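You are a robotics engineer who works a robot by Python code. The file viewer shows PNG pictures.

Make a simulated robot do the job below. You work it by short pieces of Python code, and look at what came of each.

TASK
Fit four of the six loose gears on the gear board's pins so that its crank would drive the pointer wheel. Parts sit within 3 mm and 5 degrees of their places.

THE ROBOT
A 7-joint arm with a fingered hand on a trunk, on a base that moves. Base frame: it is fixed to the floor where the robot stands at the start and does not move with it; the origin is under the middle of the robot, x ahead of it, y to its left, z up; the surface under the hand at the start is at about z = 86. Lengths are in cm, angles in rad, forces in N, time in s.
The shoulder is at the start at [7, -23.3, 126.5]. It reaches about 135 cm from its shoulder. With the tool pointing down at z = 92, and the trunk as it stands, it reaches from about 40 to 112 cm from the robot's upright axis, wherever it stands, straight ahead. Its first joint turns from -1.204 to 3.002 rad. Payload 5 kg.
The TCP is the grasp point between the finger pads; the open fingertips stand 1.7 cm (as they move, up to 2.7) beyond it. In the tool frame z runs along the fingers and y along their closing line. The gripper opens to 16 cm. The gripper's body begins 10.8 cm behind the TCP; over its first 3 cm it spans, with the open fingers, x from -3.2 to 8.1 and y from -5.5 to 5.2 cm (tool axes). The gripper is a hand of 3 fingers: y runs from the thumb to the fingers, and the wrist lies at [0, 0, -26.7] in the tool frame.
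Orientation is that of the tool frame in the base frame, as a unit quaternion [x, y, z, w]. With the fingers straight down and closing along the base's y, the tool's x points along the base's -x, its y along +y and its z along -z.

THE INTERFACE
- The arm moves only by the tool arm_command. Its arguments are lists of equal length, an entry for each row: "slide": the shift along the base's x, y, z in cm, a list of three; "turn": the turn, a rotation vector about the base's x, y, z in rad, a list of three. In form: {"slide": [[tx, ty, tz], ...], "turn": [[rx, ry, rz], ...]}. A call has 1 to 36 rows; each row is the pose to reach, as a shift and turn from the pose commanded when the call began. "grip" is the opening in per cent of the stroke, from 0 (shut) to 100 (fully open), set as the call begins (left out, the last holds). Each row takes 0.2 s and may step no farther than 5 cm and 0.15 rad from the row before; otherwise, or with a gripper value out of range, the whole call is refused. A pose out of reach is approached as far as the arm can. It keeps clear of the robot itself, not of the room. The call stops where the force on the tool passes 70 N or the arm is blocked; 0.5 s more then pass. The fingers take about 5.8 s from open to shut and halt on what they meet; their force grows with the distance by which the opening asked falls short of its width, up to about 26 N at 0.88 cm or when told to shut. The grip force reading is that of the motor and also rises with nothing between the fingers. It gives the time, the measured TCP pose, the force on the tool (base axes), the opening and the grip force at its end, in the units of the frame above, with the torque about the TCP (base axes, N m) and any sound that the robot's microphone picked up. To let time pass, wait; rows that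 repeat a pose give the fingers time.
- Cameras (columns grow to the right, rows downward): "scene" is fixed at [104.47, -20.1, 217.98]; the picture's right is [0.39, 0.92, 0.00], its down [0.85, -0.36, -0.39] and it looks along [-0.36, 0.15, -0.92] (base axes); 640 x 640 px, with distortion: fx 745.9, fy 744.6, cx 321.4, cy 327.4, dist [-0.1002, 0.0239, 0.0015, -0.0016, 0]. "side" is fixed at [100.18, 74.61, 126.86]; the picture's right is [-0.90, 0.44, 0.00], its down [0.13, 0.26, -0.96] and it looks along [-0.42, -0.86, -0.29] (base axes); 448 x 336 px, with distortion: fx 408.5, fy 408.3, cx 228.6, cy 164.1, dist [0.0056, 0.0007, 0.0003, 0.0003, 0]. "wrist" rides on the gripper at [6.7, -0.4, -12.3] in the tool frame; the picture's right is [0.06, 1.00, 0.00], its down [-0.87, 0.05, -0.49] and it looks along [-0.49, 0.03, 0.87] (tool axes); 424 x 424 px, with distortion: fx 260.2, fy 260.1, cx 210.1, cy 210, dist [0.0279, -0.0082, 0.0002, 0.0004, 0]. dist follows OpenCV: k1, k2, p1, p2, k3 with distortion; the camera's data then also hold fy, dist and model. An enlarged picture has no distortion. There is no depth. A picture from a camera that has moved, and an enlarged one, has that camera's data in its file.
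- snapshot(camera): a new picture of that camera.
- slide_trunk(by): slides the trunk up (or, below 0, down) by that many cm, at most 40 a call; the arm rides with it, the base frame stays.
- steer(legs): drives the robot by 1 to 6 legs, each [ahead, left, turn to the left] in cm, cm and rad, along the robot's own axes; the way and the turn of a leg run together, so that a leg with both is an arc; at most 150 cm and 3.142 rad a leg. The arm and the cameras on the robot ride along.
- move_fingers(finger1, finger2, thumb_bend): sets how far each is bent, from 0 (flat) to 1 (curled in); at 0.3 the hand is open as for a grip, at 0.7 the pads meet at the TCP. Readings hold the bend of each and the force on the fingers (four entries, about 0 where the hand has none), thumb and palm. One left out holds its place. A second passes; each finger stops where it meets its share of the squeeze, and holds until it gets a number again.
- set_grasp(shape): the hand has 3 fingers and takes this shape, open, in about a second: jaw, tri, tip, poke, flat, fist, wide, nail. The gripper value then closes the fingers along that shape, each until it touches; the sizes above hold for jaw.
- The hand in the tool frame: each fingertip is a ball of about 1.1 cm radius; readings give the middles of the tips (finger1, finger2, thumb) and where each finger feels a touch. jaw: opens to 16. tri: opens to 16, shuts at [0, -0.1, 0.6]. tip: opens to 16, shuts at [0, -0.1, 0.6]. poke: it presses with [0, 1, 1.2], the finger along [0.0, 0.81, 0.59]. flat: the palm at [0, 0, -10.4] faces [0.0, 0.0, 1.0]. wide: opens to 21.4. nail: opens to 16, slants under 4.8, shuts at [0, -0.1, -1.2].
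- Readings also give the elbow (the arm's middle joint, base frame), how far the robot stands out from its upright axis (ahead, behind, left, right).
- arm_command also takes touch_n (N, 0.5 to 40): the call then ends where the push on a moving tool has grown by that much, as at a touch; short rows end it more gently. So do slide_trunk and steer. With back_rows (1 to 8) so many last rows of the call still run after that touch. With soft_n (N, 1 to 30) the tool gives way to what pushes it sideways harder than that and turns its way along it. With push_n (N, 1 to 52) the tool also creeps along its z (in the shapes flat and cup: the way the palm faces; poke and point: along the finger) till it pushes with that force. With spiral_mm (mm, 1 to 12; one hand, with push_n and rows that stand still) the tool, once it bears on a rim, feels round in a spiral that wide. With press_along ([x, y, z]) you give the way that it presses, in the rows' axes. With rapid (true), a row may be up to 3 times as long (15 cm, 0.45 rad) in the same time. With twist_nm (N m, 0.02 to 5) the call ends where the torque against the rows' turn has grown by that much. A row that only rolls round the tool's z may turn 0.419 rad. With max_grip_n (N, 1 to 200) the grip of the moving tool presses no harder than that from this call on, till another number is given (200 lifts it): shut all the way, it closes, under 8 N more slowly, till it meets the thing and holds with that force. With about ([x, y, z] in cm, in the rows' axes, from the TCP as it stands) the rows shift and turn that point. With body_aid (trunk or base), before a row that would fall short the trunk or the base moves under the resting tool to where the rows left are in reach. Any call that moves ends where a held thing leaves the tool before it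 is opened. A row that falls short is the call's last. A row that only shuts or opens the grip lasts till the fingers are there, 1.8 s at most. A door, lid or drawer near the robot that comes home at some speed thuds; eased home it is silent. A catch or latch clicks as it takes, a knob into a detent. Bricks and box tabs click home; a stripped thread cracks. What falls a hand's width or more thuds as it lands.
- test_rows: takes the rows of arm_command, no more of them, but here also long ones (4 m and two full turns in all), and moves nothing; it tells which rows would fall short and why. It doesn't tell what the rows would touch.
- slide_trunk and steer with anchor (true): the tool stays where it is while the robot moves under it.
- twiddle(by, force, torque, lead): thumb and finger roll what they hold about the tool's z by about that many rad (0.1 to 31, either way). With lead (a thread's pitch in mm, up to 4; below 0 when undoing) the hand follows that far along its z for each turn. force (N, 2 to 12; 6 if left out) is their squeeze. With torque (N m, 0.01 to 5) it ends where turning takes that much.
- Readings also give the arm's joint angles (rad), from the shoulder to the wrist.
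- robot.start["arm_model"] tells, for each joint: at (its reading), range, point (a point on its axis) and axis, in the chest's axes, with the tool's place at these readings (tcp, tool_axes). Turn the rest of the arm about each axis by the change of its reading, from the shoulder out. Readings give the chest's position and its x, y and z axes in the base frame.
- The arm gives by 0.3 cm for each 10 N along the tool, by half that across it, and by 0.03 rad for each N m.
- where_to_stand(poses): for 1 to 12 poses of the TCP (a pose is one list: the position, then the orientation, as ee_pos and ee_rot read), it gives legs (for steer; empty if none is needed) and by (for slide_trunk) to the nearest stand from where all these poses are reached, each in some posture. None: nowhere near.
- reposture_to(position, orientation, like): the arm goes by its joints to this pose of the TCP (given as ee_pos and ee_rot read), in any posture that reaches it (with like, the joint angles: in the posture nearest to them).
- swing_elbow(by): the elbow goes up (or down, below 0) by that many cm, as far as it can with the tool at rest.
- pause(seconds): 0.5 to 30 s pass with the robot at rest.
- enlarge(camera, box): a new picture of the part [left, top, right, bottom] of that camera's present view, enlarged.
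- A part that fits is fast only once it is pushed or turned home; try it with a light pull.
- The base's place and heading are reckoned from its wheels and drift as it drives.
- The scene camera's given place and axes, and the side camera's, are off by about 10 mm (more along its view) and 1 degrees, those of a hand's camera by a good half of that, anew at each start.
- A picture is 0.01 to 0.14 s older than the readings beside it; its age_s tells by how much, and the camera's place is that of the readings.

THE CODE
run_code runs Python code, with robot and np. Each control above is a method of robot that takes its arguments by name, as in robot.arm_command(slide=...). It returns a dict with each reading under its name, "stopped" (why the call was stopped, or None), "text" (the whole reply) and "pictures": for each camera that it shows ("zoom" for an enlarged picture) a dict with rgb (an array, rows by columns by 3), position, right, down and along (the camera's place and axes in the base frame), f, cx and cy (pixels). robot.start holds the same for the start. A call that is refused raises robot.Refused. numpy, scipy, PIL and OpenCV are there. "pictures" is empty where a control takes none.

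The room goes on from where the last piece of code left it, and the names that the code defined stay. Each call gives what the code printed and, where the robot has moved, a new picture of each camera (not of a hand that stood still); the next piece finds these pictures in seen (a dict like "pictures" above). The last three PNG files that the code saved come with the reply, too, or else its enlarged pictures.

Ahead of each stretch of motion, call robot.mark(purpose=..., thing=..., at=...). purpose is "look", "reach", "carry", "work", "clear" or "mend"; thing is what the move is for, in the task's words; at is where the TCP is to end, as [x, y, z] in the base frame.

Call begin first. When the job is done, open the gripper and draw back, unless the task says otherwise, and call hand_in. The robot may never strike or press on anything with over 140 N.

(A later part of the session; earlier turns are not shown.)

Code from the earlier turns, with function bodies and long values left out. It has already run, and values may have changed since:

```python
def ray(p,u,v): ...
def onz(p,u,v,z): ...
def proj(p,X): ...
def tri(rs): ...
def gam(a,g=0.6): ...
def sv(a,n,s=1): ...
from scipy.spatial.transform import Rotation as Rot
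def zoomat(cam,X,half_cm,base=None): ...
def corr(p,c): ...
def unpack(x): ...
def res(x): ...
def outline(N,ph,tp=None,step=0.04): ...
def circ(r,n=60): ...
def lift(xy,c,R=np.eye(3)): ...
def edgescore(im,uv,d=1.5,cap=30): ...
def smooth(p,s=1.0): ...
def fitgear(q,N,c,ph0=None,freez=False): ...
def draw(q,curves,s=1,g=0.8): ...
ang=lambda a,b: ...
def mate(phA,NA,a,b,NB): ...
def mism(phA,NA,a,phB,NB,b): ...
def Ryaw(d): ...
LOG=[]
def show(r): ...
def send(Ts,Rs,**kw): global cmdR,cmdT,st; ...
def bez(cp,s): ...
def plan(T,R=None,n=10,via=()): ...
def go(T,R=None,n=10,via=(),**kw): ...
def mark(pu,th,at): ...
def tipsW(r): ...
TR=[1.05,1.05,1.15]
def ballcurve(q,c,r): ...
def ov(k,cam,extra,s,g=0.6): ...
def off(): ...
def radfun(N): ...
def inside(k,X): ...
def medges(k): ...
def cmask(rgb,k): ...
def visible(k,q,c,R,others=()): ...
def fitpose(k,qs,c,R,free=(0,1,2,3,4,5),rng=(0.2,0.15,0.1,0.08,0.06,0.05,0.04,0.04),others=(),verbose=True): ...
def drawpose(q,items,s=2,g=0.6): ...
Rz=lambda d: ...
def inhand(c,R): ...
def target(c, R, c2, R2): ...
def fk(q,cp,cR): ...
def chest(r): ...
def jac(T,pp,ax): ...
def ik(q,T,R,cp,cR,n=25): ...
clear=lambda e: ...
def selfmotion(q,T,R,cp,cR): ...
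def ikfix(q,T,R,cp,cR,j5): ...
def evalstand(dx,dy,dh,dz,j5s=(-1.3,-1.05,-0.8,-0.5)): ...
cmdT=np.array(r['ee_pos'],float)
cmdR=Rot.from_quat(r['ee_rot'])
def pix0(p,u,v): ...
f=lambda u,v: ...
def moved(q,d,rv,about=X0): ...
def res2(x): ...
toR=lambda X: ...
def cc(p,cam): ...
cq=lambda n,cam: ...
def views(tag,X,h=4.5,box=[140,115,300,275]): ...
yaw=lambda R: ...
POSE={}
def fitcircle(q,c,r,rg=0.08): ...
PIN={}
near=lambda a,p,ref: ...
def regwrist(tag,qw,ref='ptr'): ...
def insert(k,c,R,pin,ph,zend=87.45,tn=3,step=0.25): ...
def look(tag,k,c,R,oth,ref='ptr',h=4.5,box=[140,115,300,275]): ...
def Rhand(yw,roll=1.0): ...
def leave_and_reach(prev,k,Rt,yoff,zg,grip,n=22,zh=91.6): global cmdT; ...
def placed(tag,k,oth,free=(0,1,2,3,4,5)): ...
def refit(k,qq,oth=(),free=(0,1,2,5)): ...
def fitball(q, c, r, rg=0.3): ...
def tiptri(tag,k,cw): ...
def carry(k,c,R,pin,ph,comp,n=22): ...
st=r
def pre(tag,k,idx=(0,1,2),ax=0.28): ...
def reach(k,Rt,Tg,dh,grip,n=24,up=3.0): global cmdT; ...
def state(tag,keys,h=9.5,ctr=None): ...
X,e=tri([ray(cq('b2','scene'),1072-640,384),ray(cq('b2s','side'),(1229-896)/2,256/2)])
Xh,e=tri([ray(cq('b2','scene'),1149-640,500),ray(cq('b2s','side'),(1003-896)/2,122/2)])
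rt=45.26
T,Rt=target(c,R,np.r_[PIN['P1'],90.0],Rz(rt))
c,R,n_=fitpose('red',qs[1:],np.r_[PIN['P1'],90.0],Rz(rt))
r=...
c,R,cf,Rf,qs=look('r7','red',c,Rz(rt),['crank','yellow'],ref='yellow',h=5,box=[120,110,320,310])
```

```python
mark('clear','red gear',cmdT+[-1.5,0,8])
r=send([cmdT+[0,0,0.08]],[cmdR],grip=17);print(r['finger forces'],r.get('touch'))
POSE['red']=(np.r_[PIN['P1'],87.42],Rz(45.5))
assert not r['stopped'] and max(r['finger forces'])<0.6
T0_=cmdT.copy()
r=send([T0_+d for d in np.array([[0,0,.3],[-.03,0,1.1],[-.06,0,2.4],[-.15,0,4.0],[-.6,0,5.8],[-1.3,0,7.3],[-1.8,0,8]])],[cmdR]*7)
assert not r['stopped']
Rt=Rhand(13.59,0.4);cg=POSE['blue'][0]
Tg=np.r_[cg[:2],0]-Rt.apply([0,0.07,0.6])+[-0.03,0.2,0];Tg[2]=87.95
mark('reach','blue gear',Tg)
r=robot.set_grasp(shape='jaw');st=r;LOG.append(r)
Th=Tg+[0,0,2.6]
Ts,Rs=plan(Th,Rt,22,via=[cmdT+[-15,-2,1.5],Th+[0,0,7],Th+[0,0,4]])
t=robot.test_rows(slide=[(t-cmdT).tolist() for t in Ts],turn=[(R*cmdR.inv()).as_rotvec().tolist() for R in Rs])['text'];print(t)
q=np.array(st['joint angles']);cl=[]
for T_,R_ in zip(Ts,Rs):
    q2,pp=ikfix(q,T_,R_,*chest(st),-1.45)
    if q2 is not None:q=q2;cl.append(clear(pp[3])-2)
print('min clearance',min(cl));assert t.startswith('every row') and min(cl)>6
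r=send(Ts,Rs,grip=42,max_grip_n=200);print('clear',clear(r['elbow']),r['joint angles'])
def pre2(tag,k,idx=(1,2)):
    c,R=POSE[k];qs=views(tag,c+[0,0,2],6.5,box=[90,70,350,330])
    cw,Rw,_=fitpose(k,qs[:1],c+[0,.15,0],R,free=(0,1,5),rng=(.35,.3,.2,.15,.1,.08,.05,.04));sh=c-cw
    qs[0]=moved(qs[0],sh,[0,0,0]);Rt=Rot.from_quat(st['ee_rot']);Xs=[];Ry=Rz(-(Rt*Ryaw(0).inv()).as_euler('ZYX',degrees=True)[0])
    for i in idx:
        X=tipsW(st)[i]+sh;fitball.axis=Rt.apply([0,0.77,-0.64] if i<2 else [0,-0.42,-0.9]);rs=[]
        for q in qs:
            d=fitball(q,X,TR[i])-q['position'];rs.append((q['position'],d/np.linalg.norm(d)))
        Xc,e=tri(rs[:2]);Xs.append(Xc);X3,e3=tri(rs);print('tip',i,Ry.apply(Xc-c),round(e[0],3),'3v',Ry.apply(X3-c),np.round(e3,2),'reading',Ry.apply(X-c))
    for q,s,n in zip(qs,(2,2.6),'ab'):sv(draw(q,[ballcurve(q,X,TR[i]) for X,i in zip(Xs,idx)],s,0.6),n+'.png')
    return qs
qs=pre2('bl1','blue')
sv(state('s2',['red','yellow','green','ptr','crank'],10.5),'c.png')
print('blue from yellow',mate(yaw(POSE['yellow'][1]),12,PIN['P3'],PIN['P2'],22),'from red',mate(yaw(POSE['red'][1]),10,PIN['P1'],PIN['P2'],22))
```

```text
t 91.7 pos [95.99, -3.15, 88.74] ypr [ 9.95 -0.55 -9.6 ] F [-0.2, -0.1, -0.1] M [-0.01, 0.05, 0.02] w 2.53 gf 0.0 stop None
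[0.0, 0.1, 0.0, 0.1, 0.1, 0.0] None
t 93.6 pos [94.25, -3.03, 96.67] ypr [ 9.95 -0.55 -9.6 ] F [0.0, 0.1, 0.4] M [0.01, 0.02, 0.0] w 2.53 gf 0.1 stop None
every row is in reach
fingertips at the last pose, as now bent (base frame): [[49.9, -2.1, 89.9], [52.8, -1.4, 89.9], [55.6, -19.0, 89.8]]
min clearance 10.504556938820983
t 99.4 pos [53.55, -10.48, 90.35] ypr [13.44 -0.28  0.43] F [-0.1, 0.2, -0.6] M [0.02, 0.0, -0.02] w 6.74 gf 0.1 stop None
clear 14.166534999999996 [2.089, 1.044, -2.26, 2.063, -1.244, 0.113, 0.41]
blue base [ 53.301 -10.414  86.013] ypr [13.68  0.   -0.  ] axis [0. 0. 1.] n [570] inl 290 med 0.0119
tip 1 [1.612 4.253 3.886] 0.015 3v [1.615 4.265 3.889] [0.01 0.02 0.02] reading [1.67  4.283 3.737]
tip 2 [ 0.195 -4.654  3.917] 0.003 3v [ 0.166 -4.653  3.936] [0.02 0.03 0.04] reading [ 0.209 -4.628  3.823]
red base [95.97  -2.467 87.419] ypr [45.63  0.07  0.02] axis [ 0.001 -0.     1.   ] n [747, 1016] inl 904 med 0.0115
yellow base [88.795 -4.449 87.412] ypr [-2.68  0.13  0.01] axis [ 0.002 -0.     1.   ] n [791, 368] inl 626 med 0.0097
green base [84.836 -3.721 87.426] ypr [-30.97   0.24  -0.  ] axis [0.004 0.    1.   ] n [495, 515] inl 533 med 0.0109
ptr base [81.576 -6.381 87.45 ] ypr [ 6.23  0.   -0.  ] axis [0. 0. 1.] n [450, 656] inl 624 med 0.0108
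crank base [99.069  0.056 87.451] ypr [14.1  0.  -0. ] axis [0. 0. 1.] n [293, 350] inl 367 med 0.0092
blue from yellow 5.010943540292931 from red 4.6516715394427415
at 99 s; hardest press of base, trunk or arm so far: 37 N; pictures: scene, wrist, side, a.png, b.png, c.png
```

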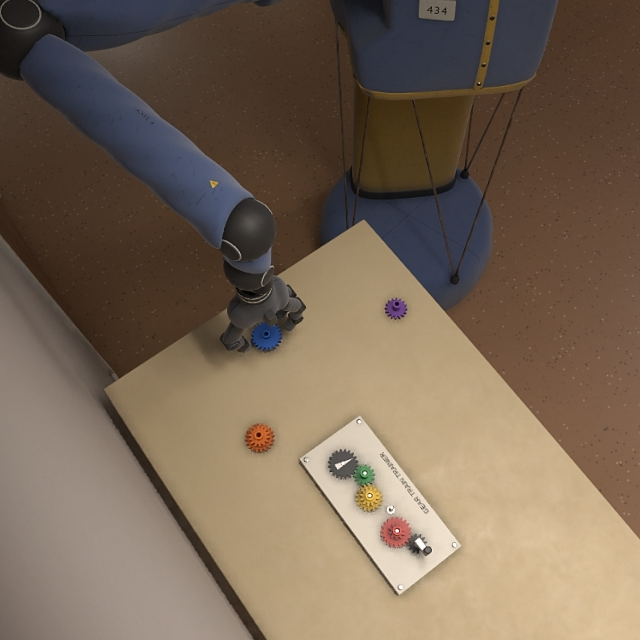

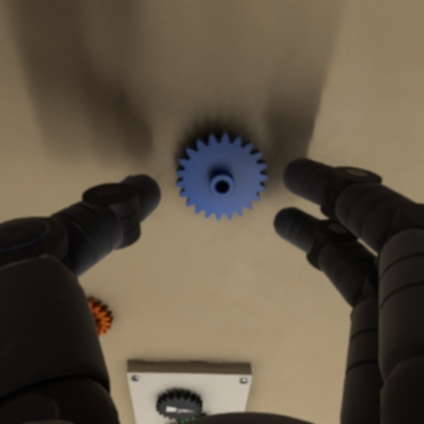

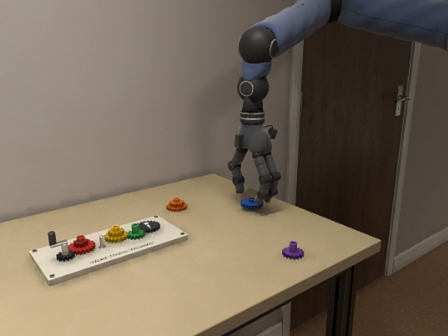

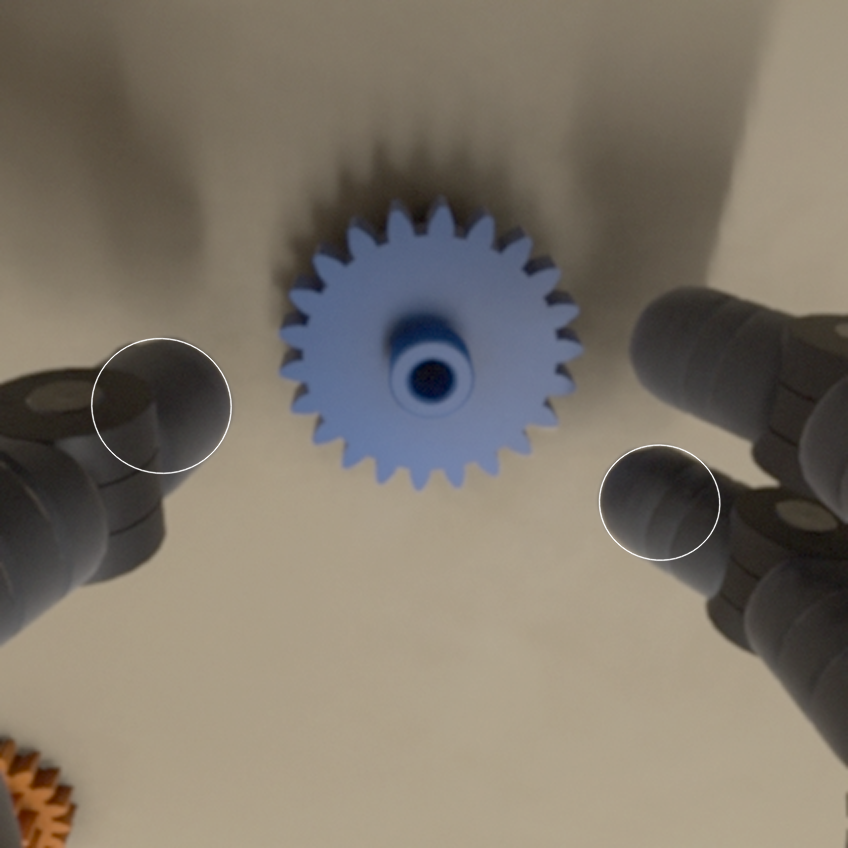

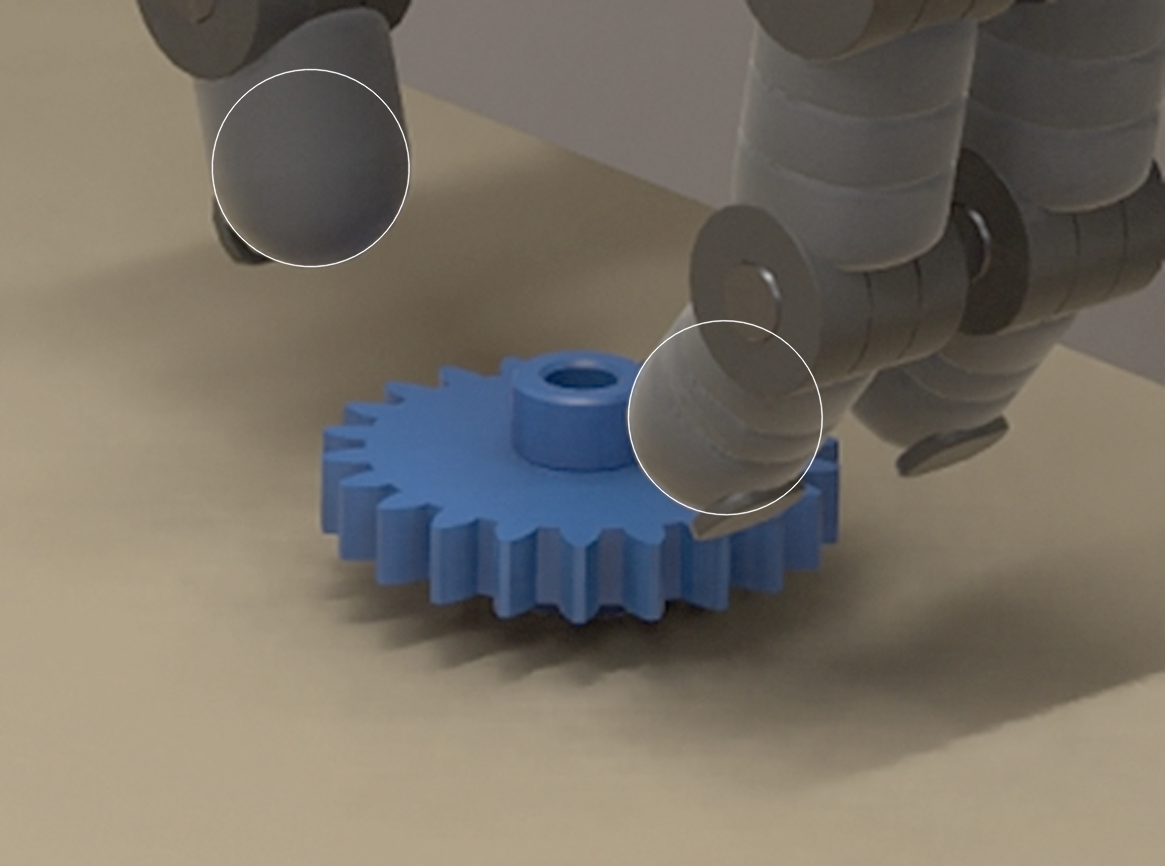

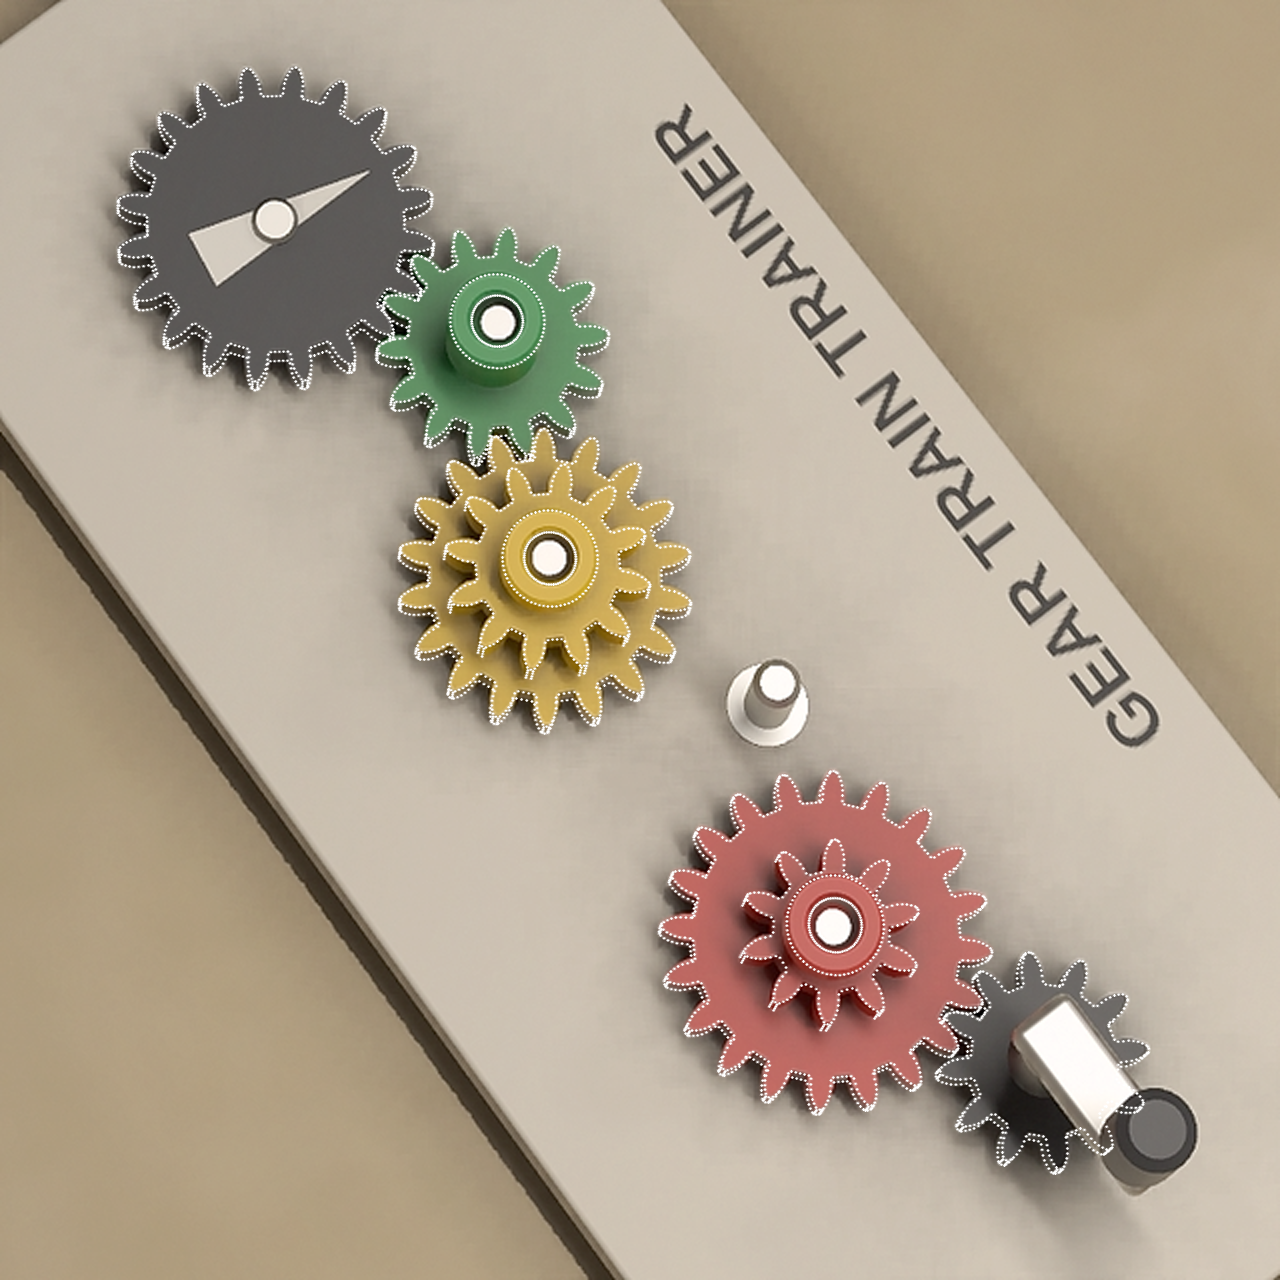

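```python
T=cmdT+Rz(13.5).apply([-0.13,0.07,0])+[0,0,-2.43]
r=go(T,n=7,via=[T+[0,0,1.5]],grip=38,touch_n=2.5)
print(r['finger forces'],r.get('touch'),cmdT)
qs=pre2('bl2','blue')
```

```text
t 101.2 pos [53.17, -10.27, 88.05] ypr [13.44 -0.28  0.43] F [0.5, 0.6, 0.6] M [-0.04, -0.01, -0.03] w 6.03 gf 0.1 stop None
[0.1, 0.0, 0.0, 0.0, 0.1, 0.0] None [ 53.284 -10.326  88.12 ]
blue base [ 53.261 -10.338  86.013] ypr [13.52  0.   -0.  ] axis [0. 0. 1.] n [584] inl 316 med 0.0117
tip 1 [1.39  4.128 1.481] 0.01 3v [1.395 4.128 1.478] [0.01 0.01 0.01] reading [1.49  4.191 1.485]
tip 2 [-0.039 -4.157  1.533] 0.027 3v [-0.03  -4.135  1.541] [0.03 0.03 0.03] reading [-0.09  -4.109  1.455]
at 101 s; hardest press of base, trunk or arm so far: 37 N; pictures: scene, wrist, side, a.png, b.png
```

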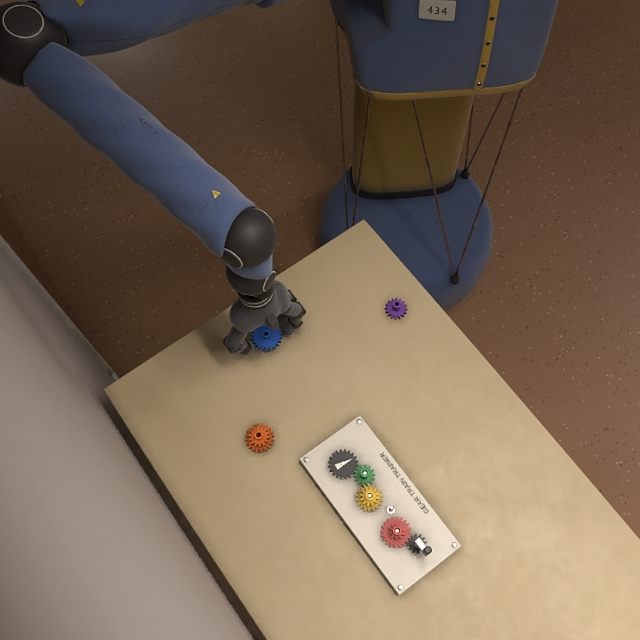

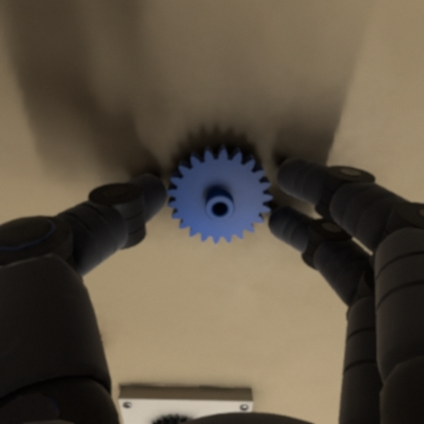

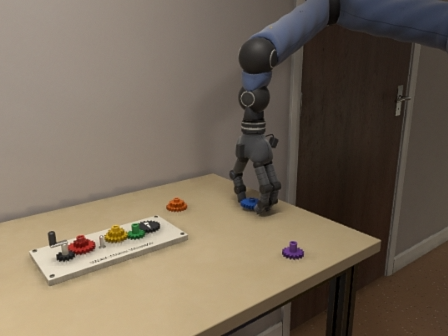

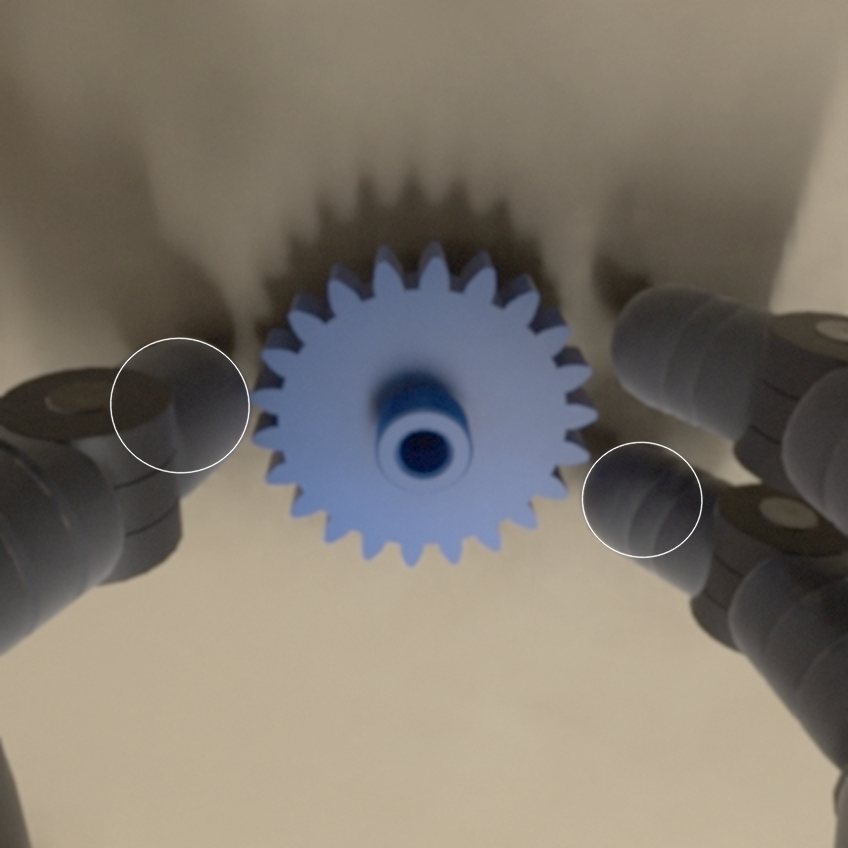

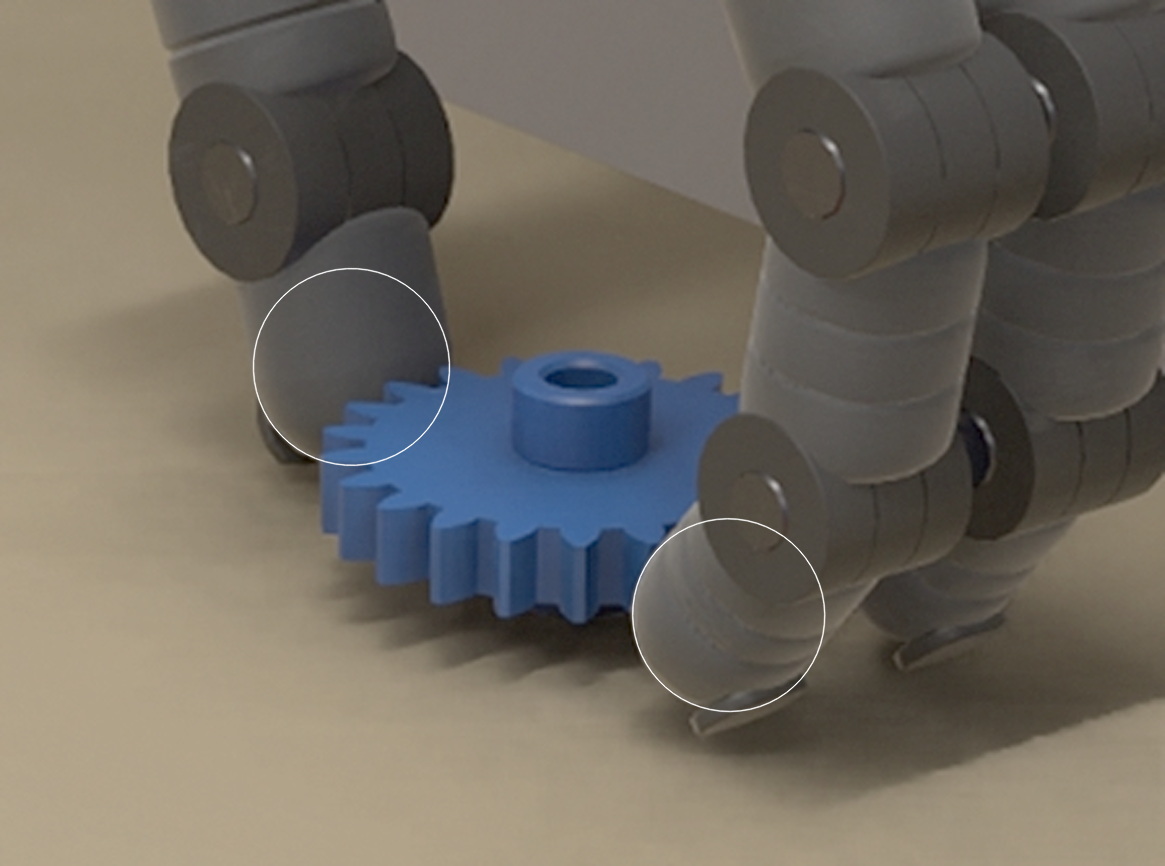

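```python
T=cmdT+Rz(13.5).apply([0.05,-0.1,0])+[0,0,-0.07]
r=send([T]*7,[cmdR]*7,grip=27,max_grip_n=7)
print(r['fingertips'],r['finger forces'],r.get('touch'),r.get('mean force'))
qs=views('bl3',POSE['blue'][0]+[0,0,1.5],5.5)
POSE['blue']=fitpose('blue',qs[1:],*POSE['blue'])[:2]
ff=r['finger forces']
if min(ff[0],ff[1])>1.5 and ff[4]>3:
    mark('carry','blue gear',np.r_[PIN['P2']-[0,0.1],89.45])
    r=send([cmdT+[0,0,d] for d in(0.12,0.3,0.6)],[cmdR]*3);print(r['finger forces'],r.get('touch'))
    qs=views('bl4',POSE['blue'][0]+[0,0,2],5.5)
    POSE['blue']=fitpose('blue',qs[1:],POSE['blue'][0]+[0,0,.55],POSE['blue'][1],rng=(.25,.2,.15,.1,.08,.05,.04,.04))[:2]
qs=pre2('bl5','blue')
sv(drawpose(qs[2],[('blue',*POSE['blue'])],1.3),'c.png')
```

```text
t 102.7 pos [53.33, -10.46, 88.06] ypr [13.44 -0.28  0.43] F [-0.6, 0.1, -0.6] M [0.02, -0.01, 0.03] w 5.21 gf 7.5 stop None
[[1.49, 3.69, 0.64], [-1.45, 3.73, 0.65], [-0.13, -3.76, 0.49]] [3.1, 3.1, 0.0, 0.0, 6.1, 0.0] [[1.17, 2.79, 0.58], [-1.21, 2.88, 0.63], [0.09, -2.72, 0.5]] [0.1, 0.27, 0.26]
blue base [ 53.455 -10.511  86.022] ypr [14.04 -0.05 -0.42] axis [-0.001  0.007  1.   ] n [509, 532] inl 576 med 0.0099
t 103.6 pos [53.44, -10.43, 88.56] ypr [13.55 -0.38  0.3 ] F [0.0, 0.0, -0.6] M [0.03, 0.01, -0.06] w 5.21 gf 7.1 stop None
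[3.1, 3.1, 0.0, 0.0, 6.2, 0.0] [[1.17, 2.85, 0.59], [-1.24, 2.88, 0.61], [0.01, -2.77, 0.51]]
blue base [ 53.492 -10.465  86.598] ypr [13.99 -0.08 -0.45] axis [-0.001  0.008  1.   ] n [509, 528] inl 564 med 0.0102
blue base [ 53.415 -10.344  86.598] ypr [13.76 -0.08 -0.45] axis [-0.001  0.008  1.   ] n [617] inl 313 med 0.0119
tip 1 [1.496 3.554 1.401] 0.008 3v [1.455 3.52  1.413] [0.04 0.03 0.04] reading [1.458 3.644 1.341]
tip 2 [ 0.1   -3.903  1.504] 0.093 3v [ 0.091 -3.865  1.532] [0.08 0.12 0.05] reading [ 0.138 -3.847  1.453]
at 104 s; hardest press of base, trunk or arm so far: 37 N; pictures: scene, wrist, side, a.png, b.png, c.png
```

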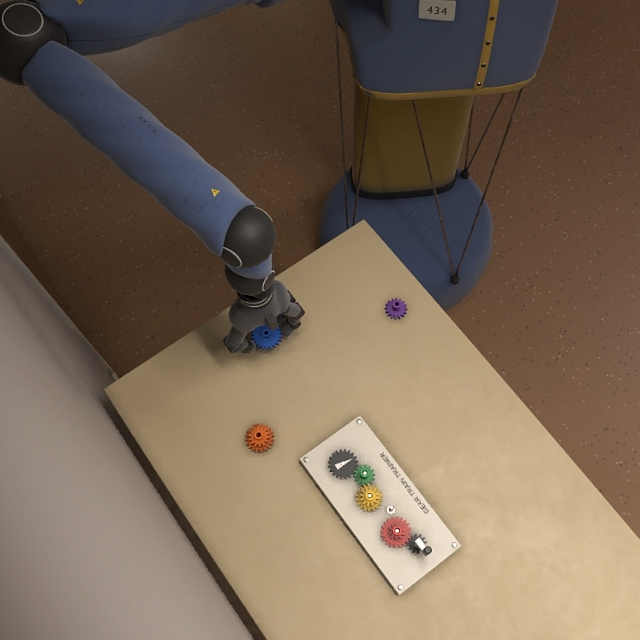

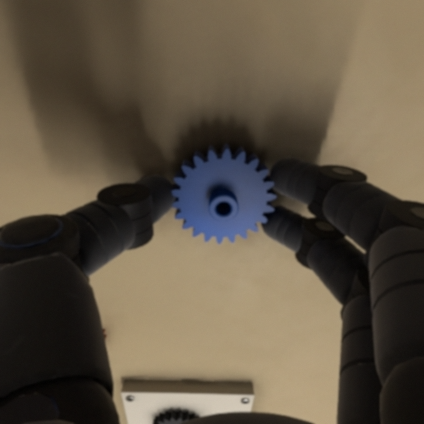

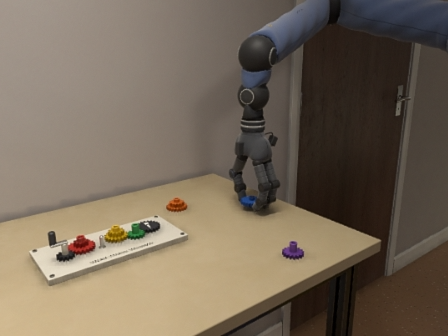

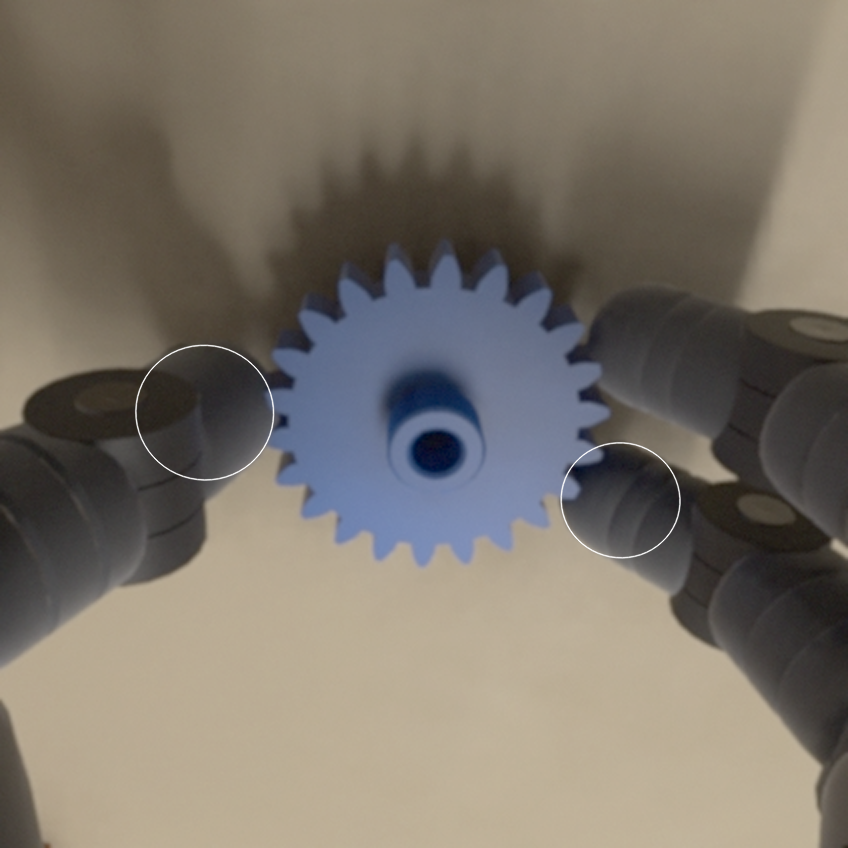

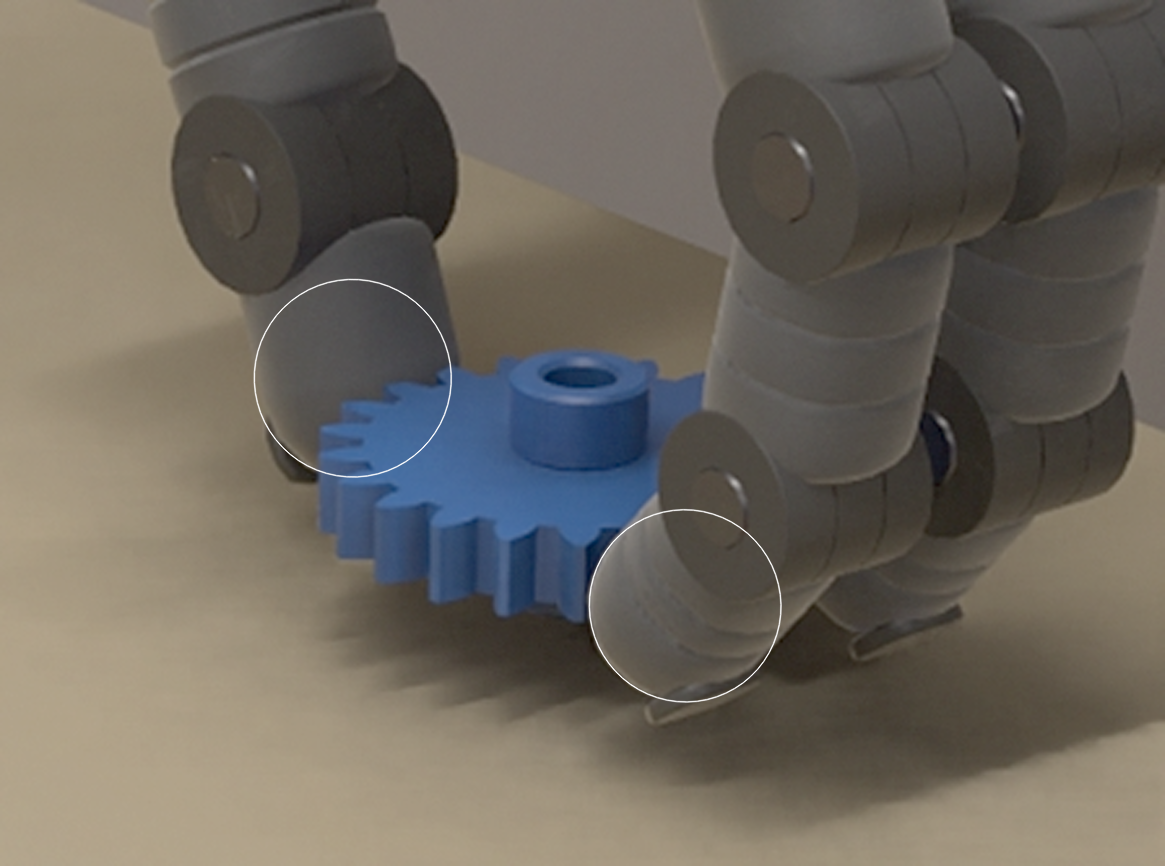

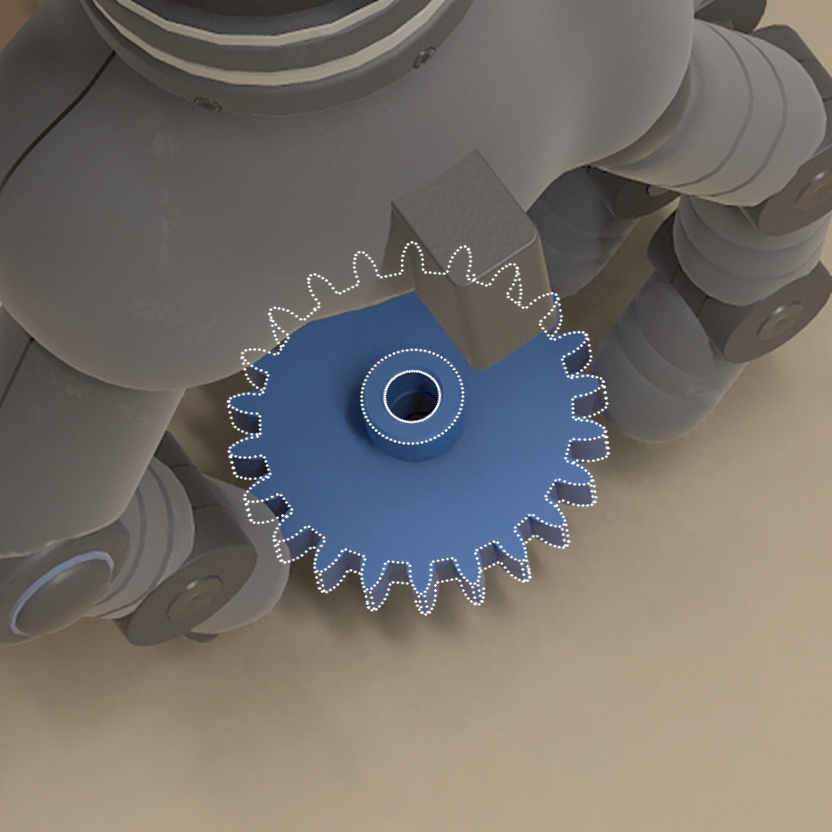

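```python
bt=4.83
c,R=POSE['blue']
carry('blue',c,R,PIN['P2'],bt,[0.05,-0.15,0.03],n=22)
if not st['stopped']:
    qs=views('bl6',np.r_[PIN['P2'],91],5.5)
    c,R,_=max((fitpose('blue',qs[1:],np.r_[PIN['P2'],90.3]+d,Rz(bt),verbose=False) for d in([0,0,0],[.2,0,0],[-.2,0,0],[0,.2,0],[0,-.2,0])),key=lambda t:t[2])
    c,R,cf,Rf,qs=look('bl6','blue',c,R,['red','yellow','green'],ref='green',h=5.5,box=[90,50,350,310])
```

```text
every row is in reach
fingertips at the last pose, as now bent (base frame): [[90.2, 1.7, 91.8], [93.2, 2.0, 91.8], [92.3, -5.5, 91.8]]
[[53.5, -10.5, 86.9], [53.5, -10.5, 87.6], [53.7, -10.4, 88.8], [54.4, -10.2, 90.2], [55.9, -9.8, 91.3], [58.0, -9.3, 92.0], [60.4, -8.6, 92.5], [62.9, -8.0, 92.8], [65.7, -7.3, 93.0], [68.5, -6.6, 93.2], [71.4, -5.9, 93.2], [74.3, -5.2, 93.2], [77.2, -4.5, 93.2], [80.0, -3.9, 93.1], [82.6, -3.4, 92.9], [85.0, -2.9, 92.7], [87.2, -2.5, 92.5], [89.1, -2.2, 92.2], [90.7, -2.0, 91.8], [91.7, -1.9, 91.2], [92.1, -1.9, 90.6], [92.1, -1.9, 90.3]]
t 108.3 pos [91.99, -1.81, 92.26] ypr [ 4.7  -0.04  1.03] F [-0.2, -0.1, -0.5] M [-0.02, 0.03, -0.02] w 5.22 gf 7.1 stop None
[3.1, 3.2, 0.0, 0.1, 6.3, 0.0] [[1.13, 2.8, 0.58], [-1.22, 2.8, 0.6], [-0.02, -2.76, 0.46]] clear 29.247014999999998
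green base [84.983 -3.77  87.426] ypr [-31.05   0.24  -0.  ] axis [0.004 0.    1.   ] n [456] inl 220 med 0.0125
wrist shift [-0.147  0.05   0.   ] 0.08
blue base [91.978 -1.635 90.326] ypr [5.19 0.01 0.3 ] axis [ 0.    -0.005  1.   ] n [579, 236, 114] inl 422 med 0.014
blue base [91.982 -1.609 90.355] ypr [5.   0.51 0.36] axis [ 0.009 -0.006  1.   ] n [233, 121] inl 207 med 0.0088
at 108 s; hardest press of base, trunk or arm so far: 37 N; pictures: scene, wrist, side, a.png, b.png, c.png
```

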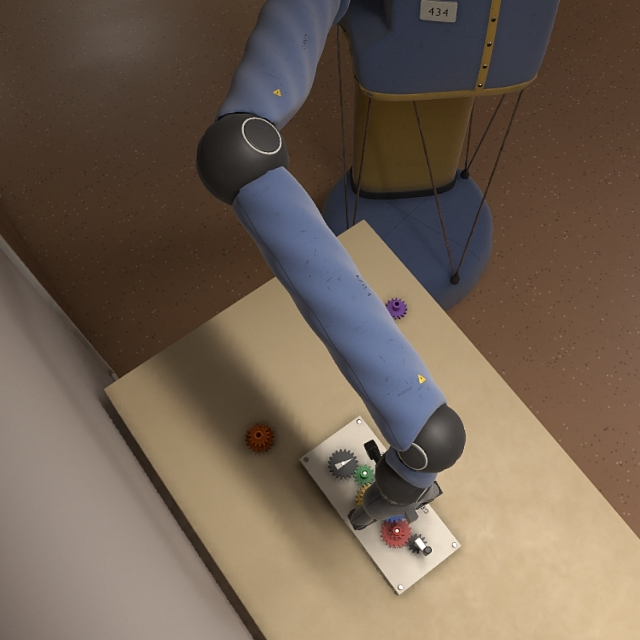

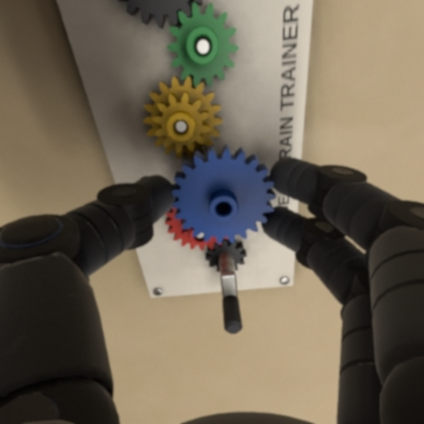

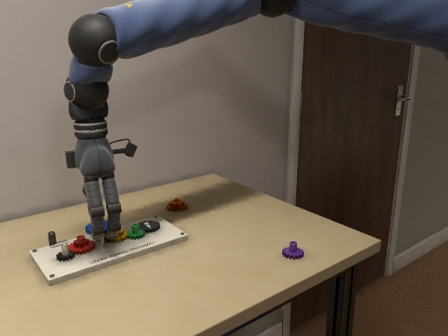

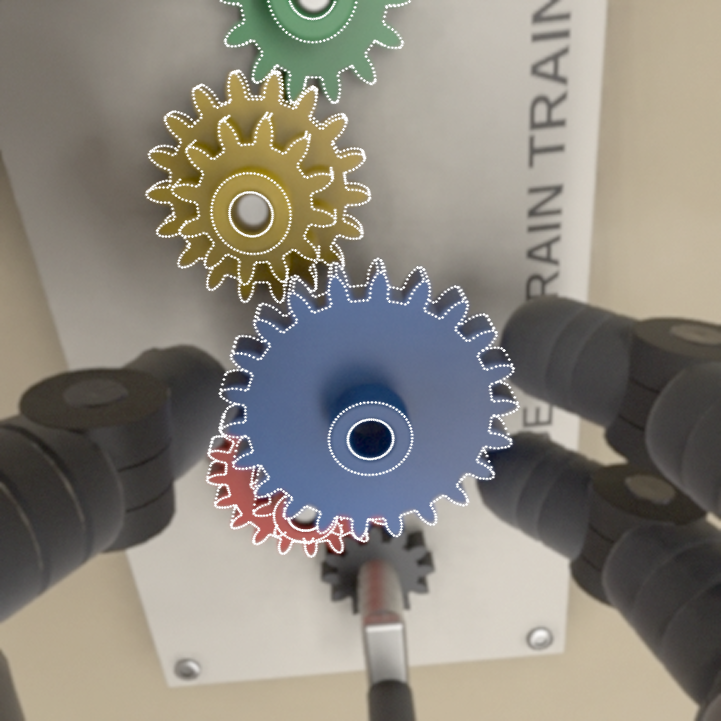

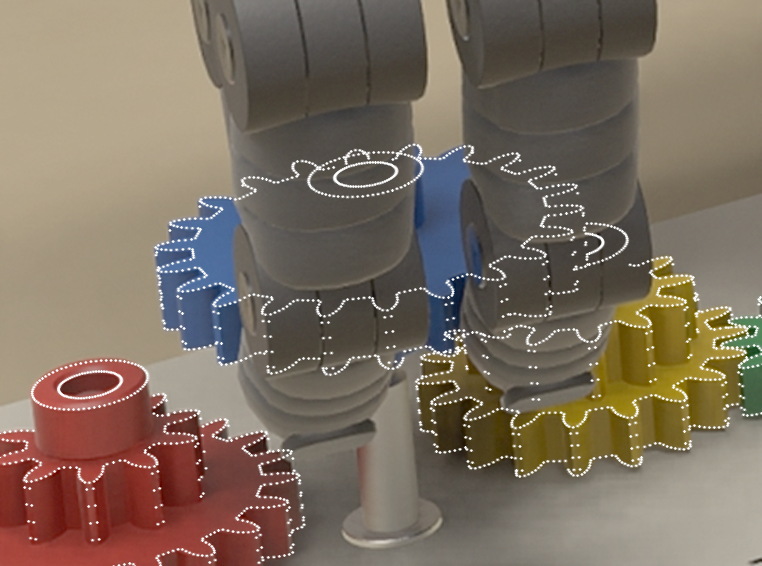

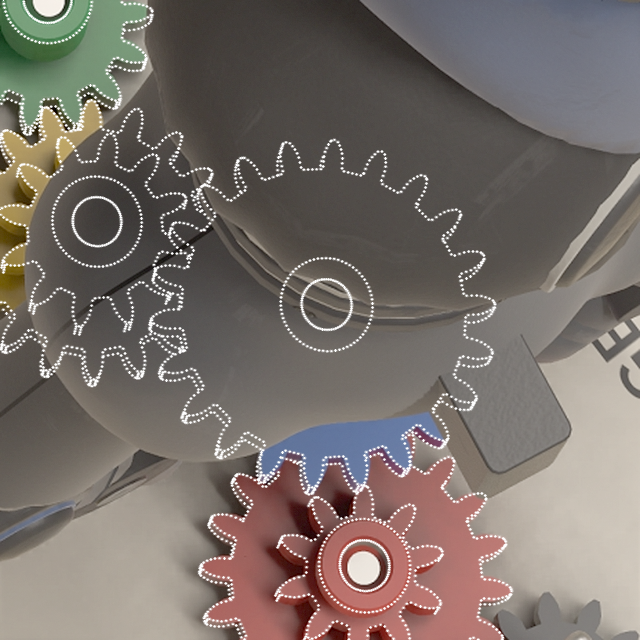

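```python
c=np.array([91.98,-1.62,90.345]);R=Rot.from_euler('zyx',[5.05,0.2,0.3],degrees=True)
T,Rt=target(c,R,np.r_[PIN['P2']+[-.01,.02],90.0],Rz(bt))
r=go(T,Rt,n=2,touch_n=3)
qs=views('bl7',np.r_[PIN['P2'],91],5.5)
c,R,n_=fitpose('blue',qs[1:],np.r_[PIN['P2'],90.0],Rz(bt))
if not r['stopped'] and n_>130 and np.linalg.norm(c[:2]-PIN['P2'])<0.14:
    z0=r['ee_pos'][2]
    r=insert('blue',c,R,PIN['P2'],bt,zend=88.5);print(r['finger forces'],r.get('touch'))
    c=np.r_[PIN['P2'],c[2]+r['ee_pos'][2]-z0];qs=views('bl8',c+[0,0,1],5.5)
    c,R,n_=fitpose('blue',qs[1:],c,Rz(bt))
    if not r['stopped'] and n_>120 and abs(yaw(R)-bt)<1.5 and abs(c[2]-88.5)<0.2:
        T,Rt=target(c,R,c,Rz(bt-yaw(R))*R);z0=r['ee_pos'][2];dz=c[2]-87.42
        r=send([T-[0,0,dz*a] for a in(0.08,0.2,0.35,0.55,0.75,0.92,1)],[Rt]*7,touch_n=3);print(r['finger forces'],r.get('touch'))
        c=np.r_[PIN['P2'],c[2]+r['ee_pos'][2]-z0]
c,R,cf,Rf,qs=look('bl9','blue',c,Rz(bt),['red','yellow','green'],ref='green',h=5.5,box=[90,50,350,310])
```

```text
t 109.1 pos [92.05, -1.91, 91.82] ypr [ 4.24 -0.25  0.56] F [-0.6, -0.1, -0.9] M [0.01, -0.01, -0.01] w 5.22 gf 7.1 stop None
blue base [92.046 -1.724 89.925] ypr [ 4.68  0.08 -0.18] axis [0.001 0.003 1.   ] n [242, 133] inl 214 med 0.0089
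t 111.2 pos [92.08, -2.05, 90.52] ypr [ 4.24 -0.25  0.45] F [0.2, -0.2, 0.6] M [-0.02, 0.0, 0.03] w 5.19 gf 6.9 stop None
[3.2, 2.9, 0.0, 0.0, 6.6, 0.1] [[1.24, 2.81, 0.56], [-1.27, 2.83, 0.56], [0.05, -2.83, 0.5]]
blue base [92.075 -1.709 88.551] ypr [ 4.59  0.14 -0.2 ] axis [0.002 0.003 1.   ] n [240, 126] inl 196 med 0.0098
t 112.8 pos [92.06, -2.09, 89.38] ypr [ 4.81 -0.39  1.02] F [-0.1, 0.7, -0.8] M [-0.02, -0.02, 0.0] w 5.19 gf 7.3 stop None
[3.3, 3.2, 0.0, 0.0, 6.6, 0.1] [[1.17, 2.74, 0.61], [-1.12, 2.74, 0.67], [-0.01, -2.82, 0.46]]
green base [84.801 -3.879 87.426] ypr [-30.81   0.24  -0.  ] axis [0.004 0.    1.   ] n [419] inl 215 med 0.0116
wrist shift [0.035 0.159 0.   ] -0.17
blue base [92.067 -1.709 87.442] ypr [5.12 0.1  0.08] axis [ 0.002 -0.001  1.   ] n [590, 233, 117] inl 381 med 0.0156
blue base [92.069 -1.722 87.43 ] ypr [5.25 0.09 0.18] axis [ 0.002 -0.003  1.   ] n [234, 112] inl 183 med 0.0096
at 113 s; hardest press of base, trunk or arm so far: 37 N; pictures: scene, wrist, side, a.png, b.png, c.png
```

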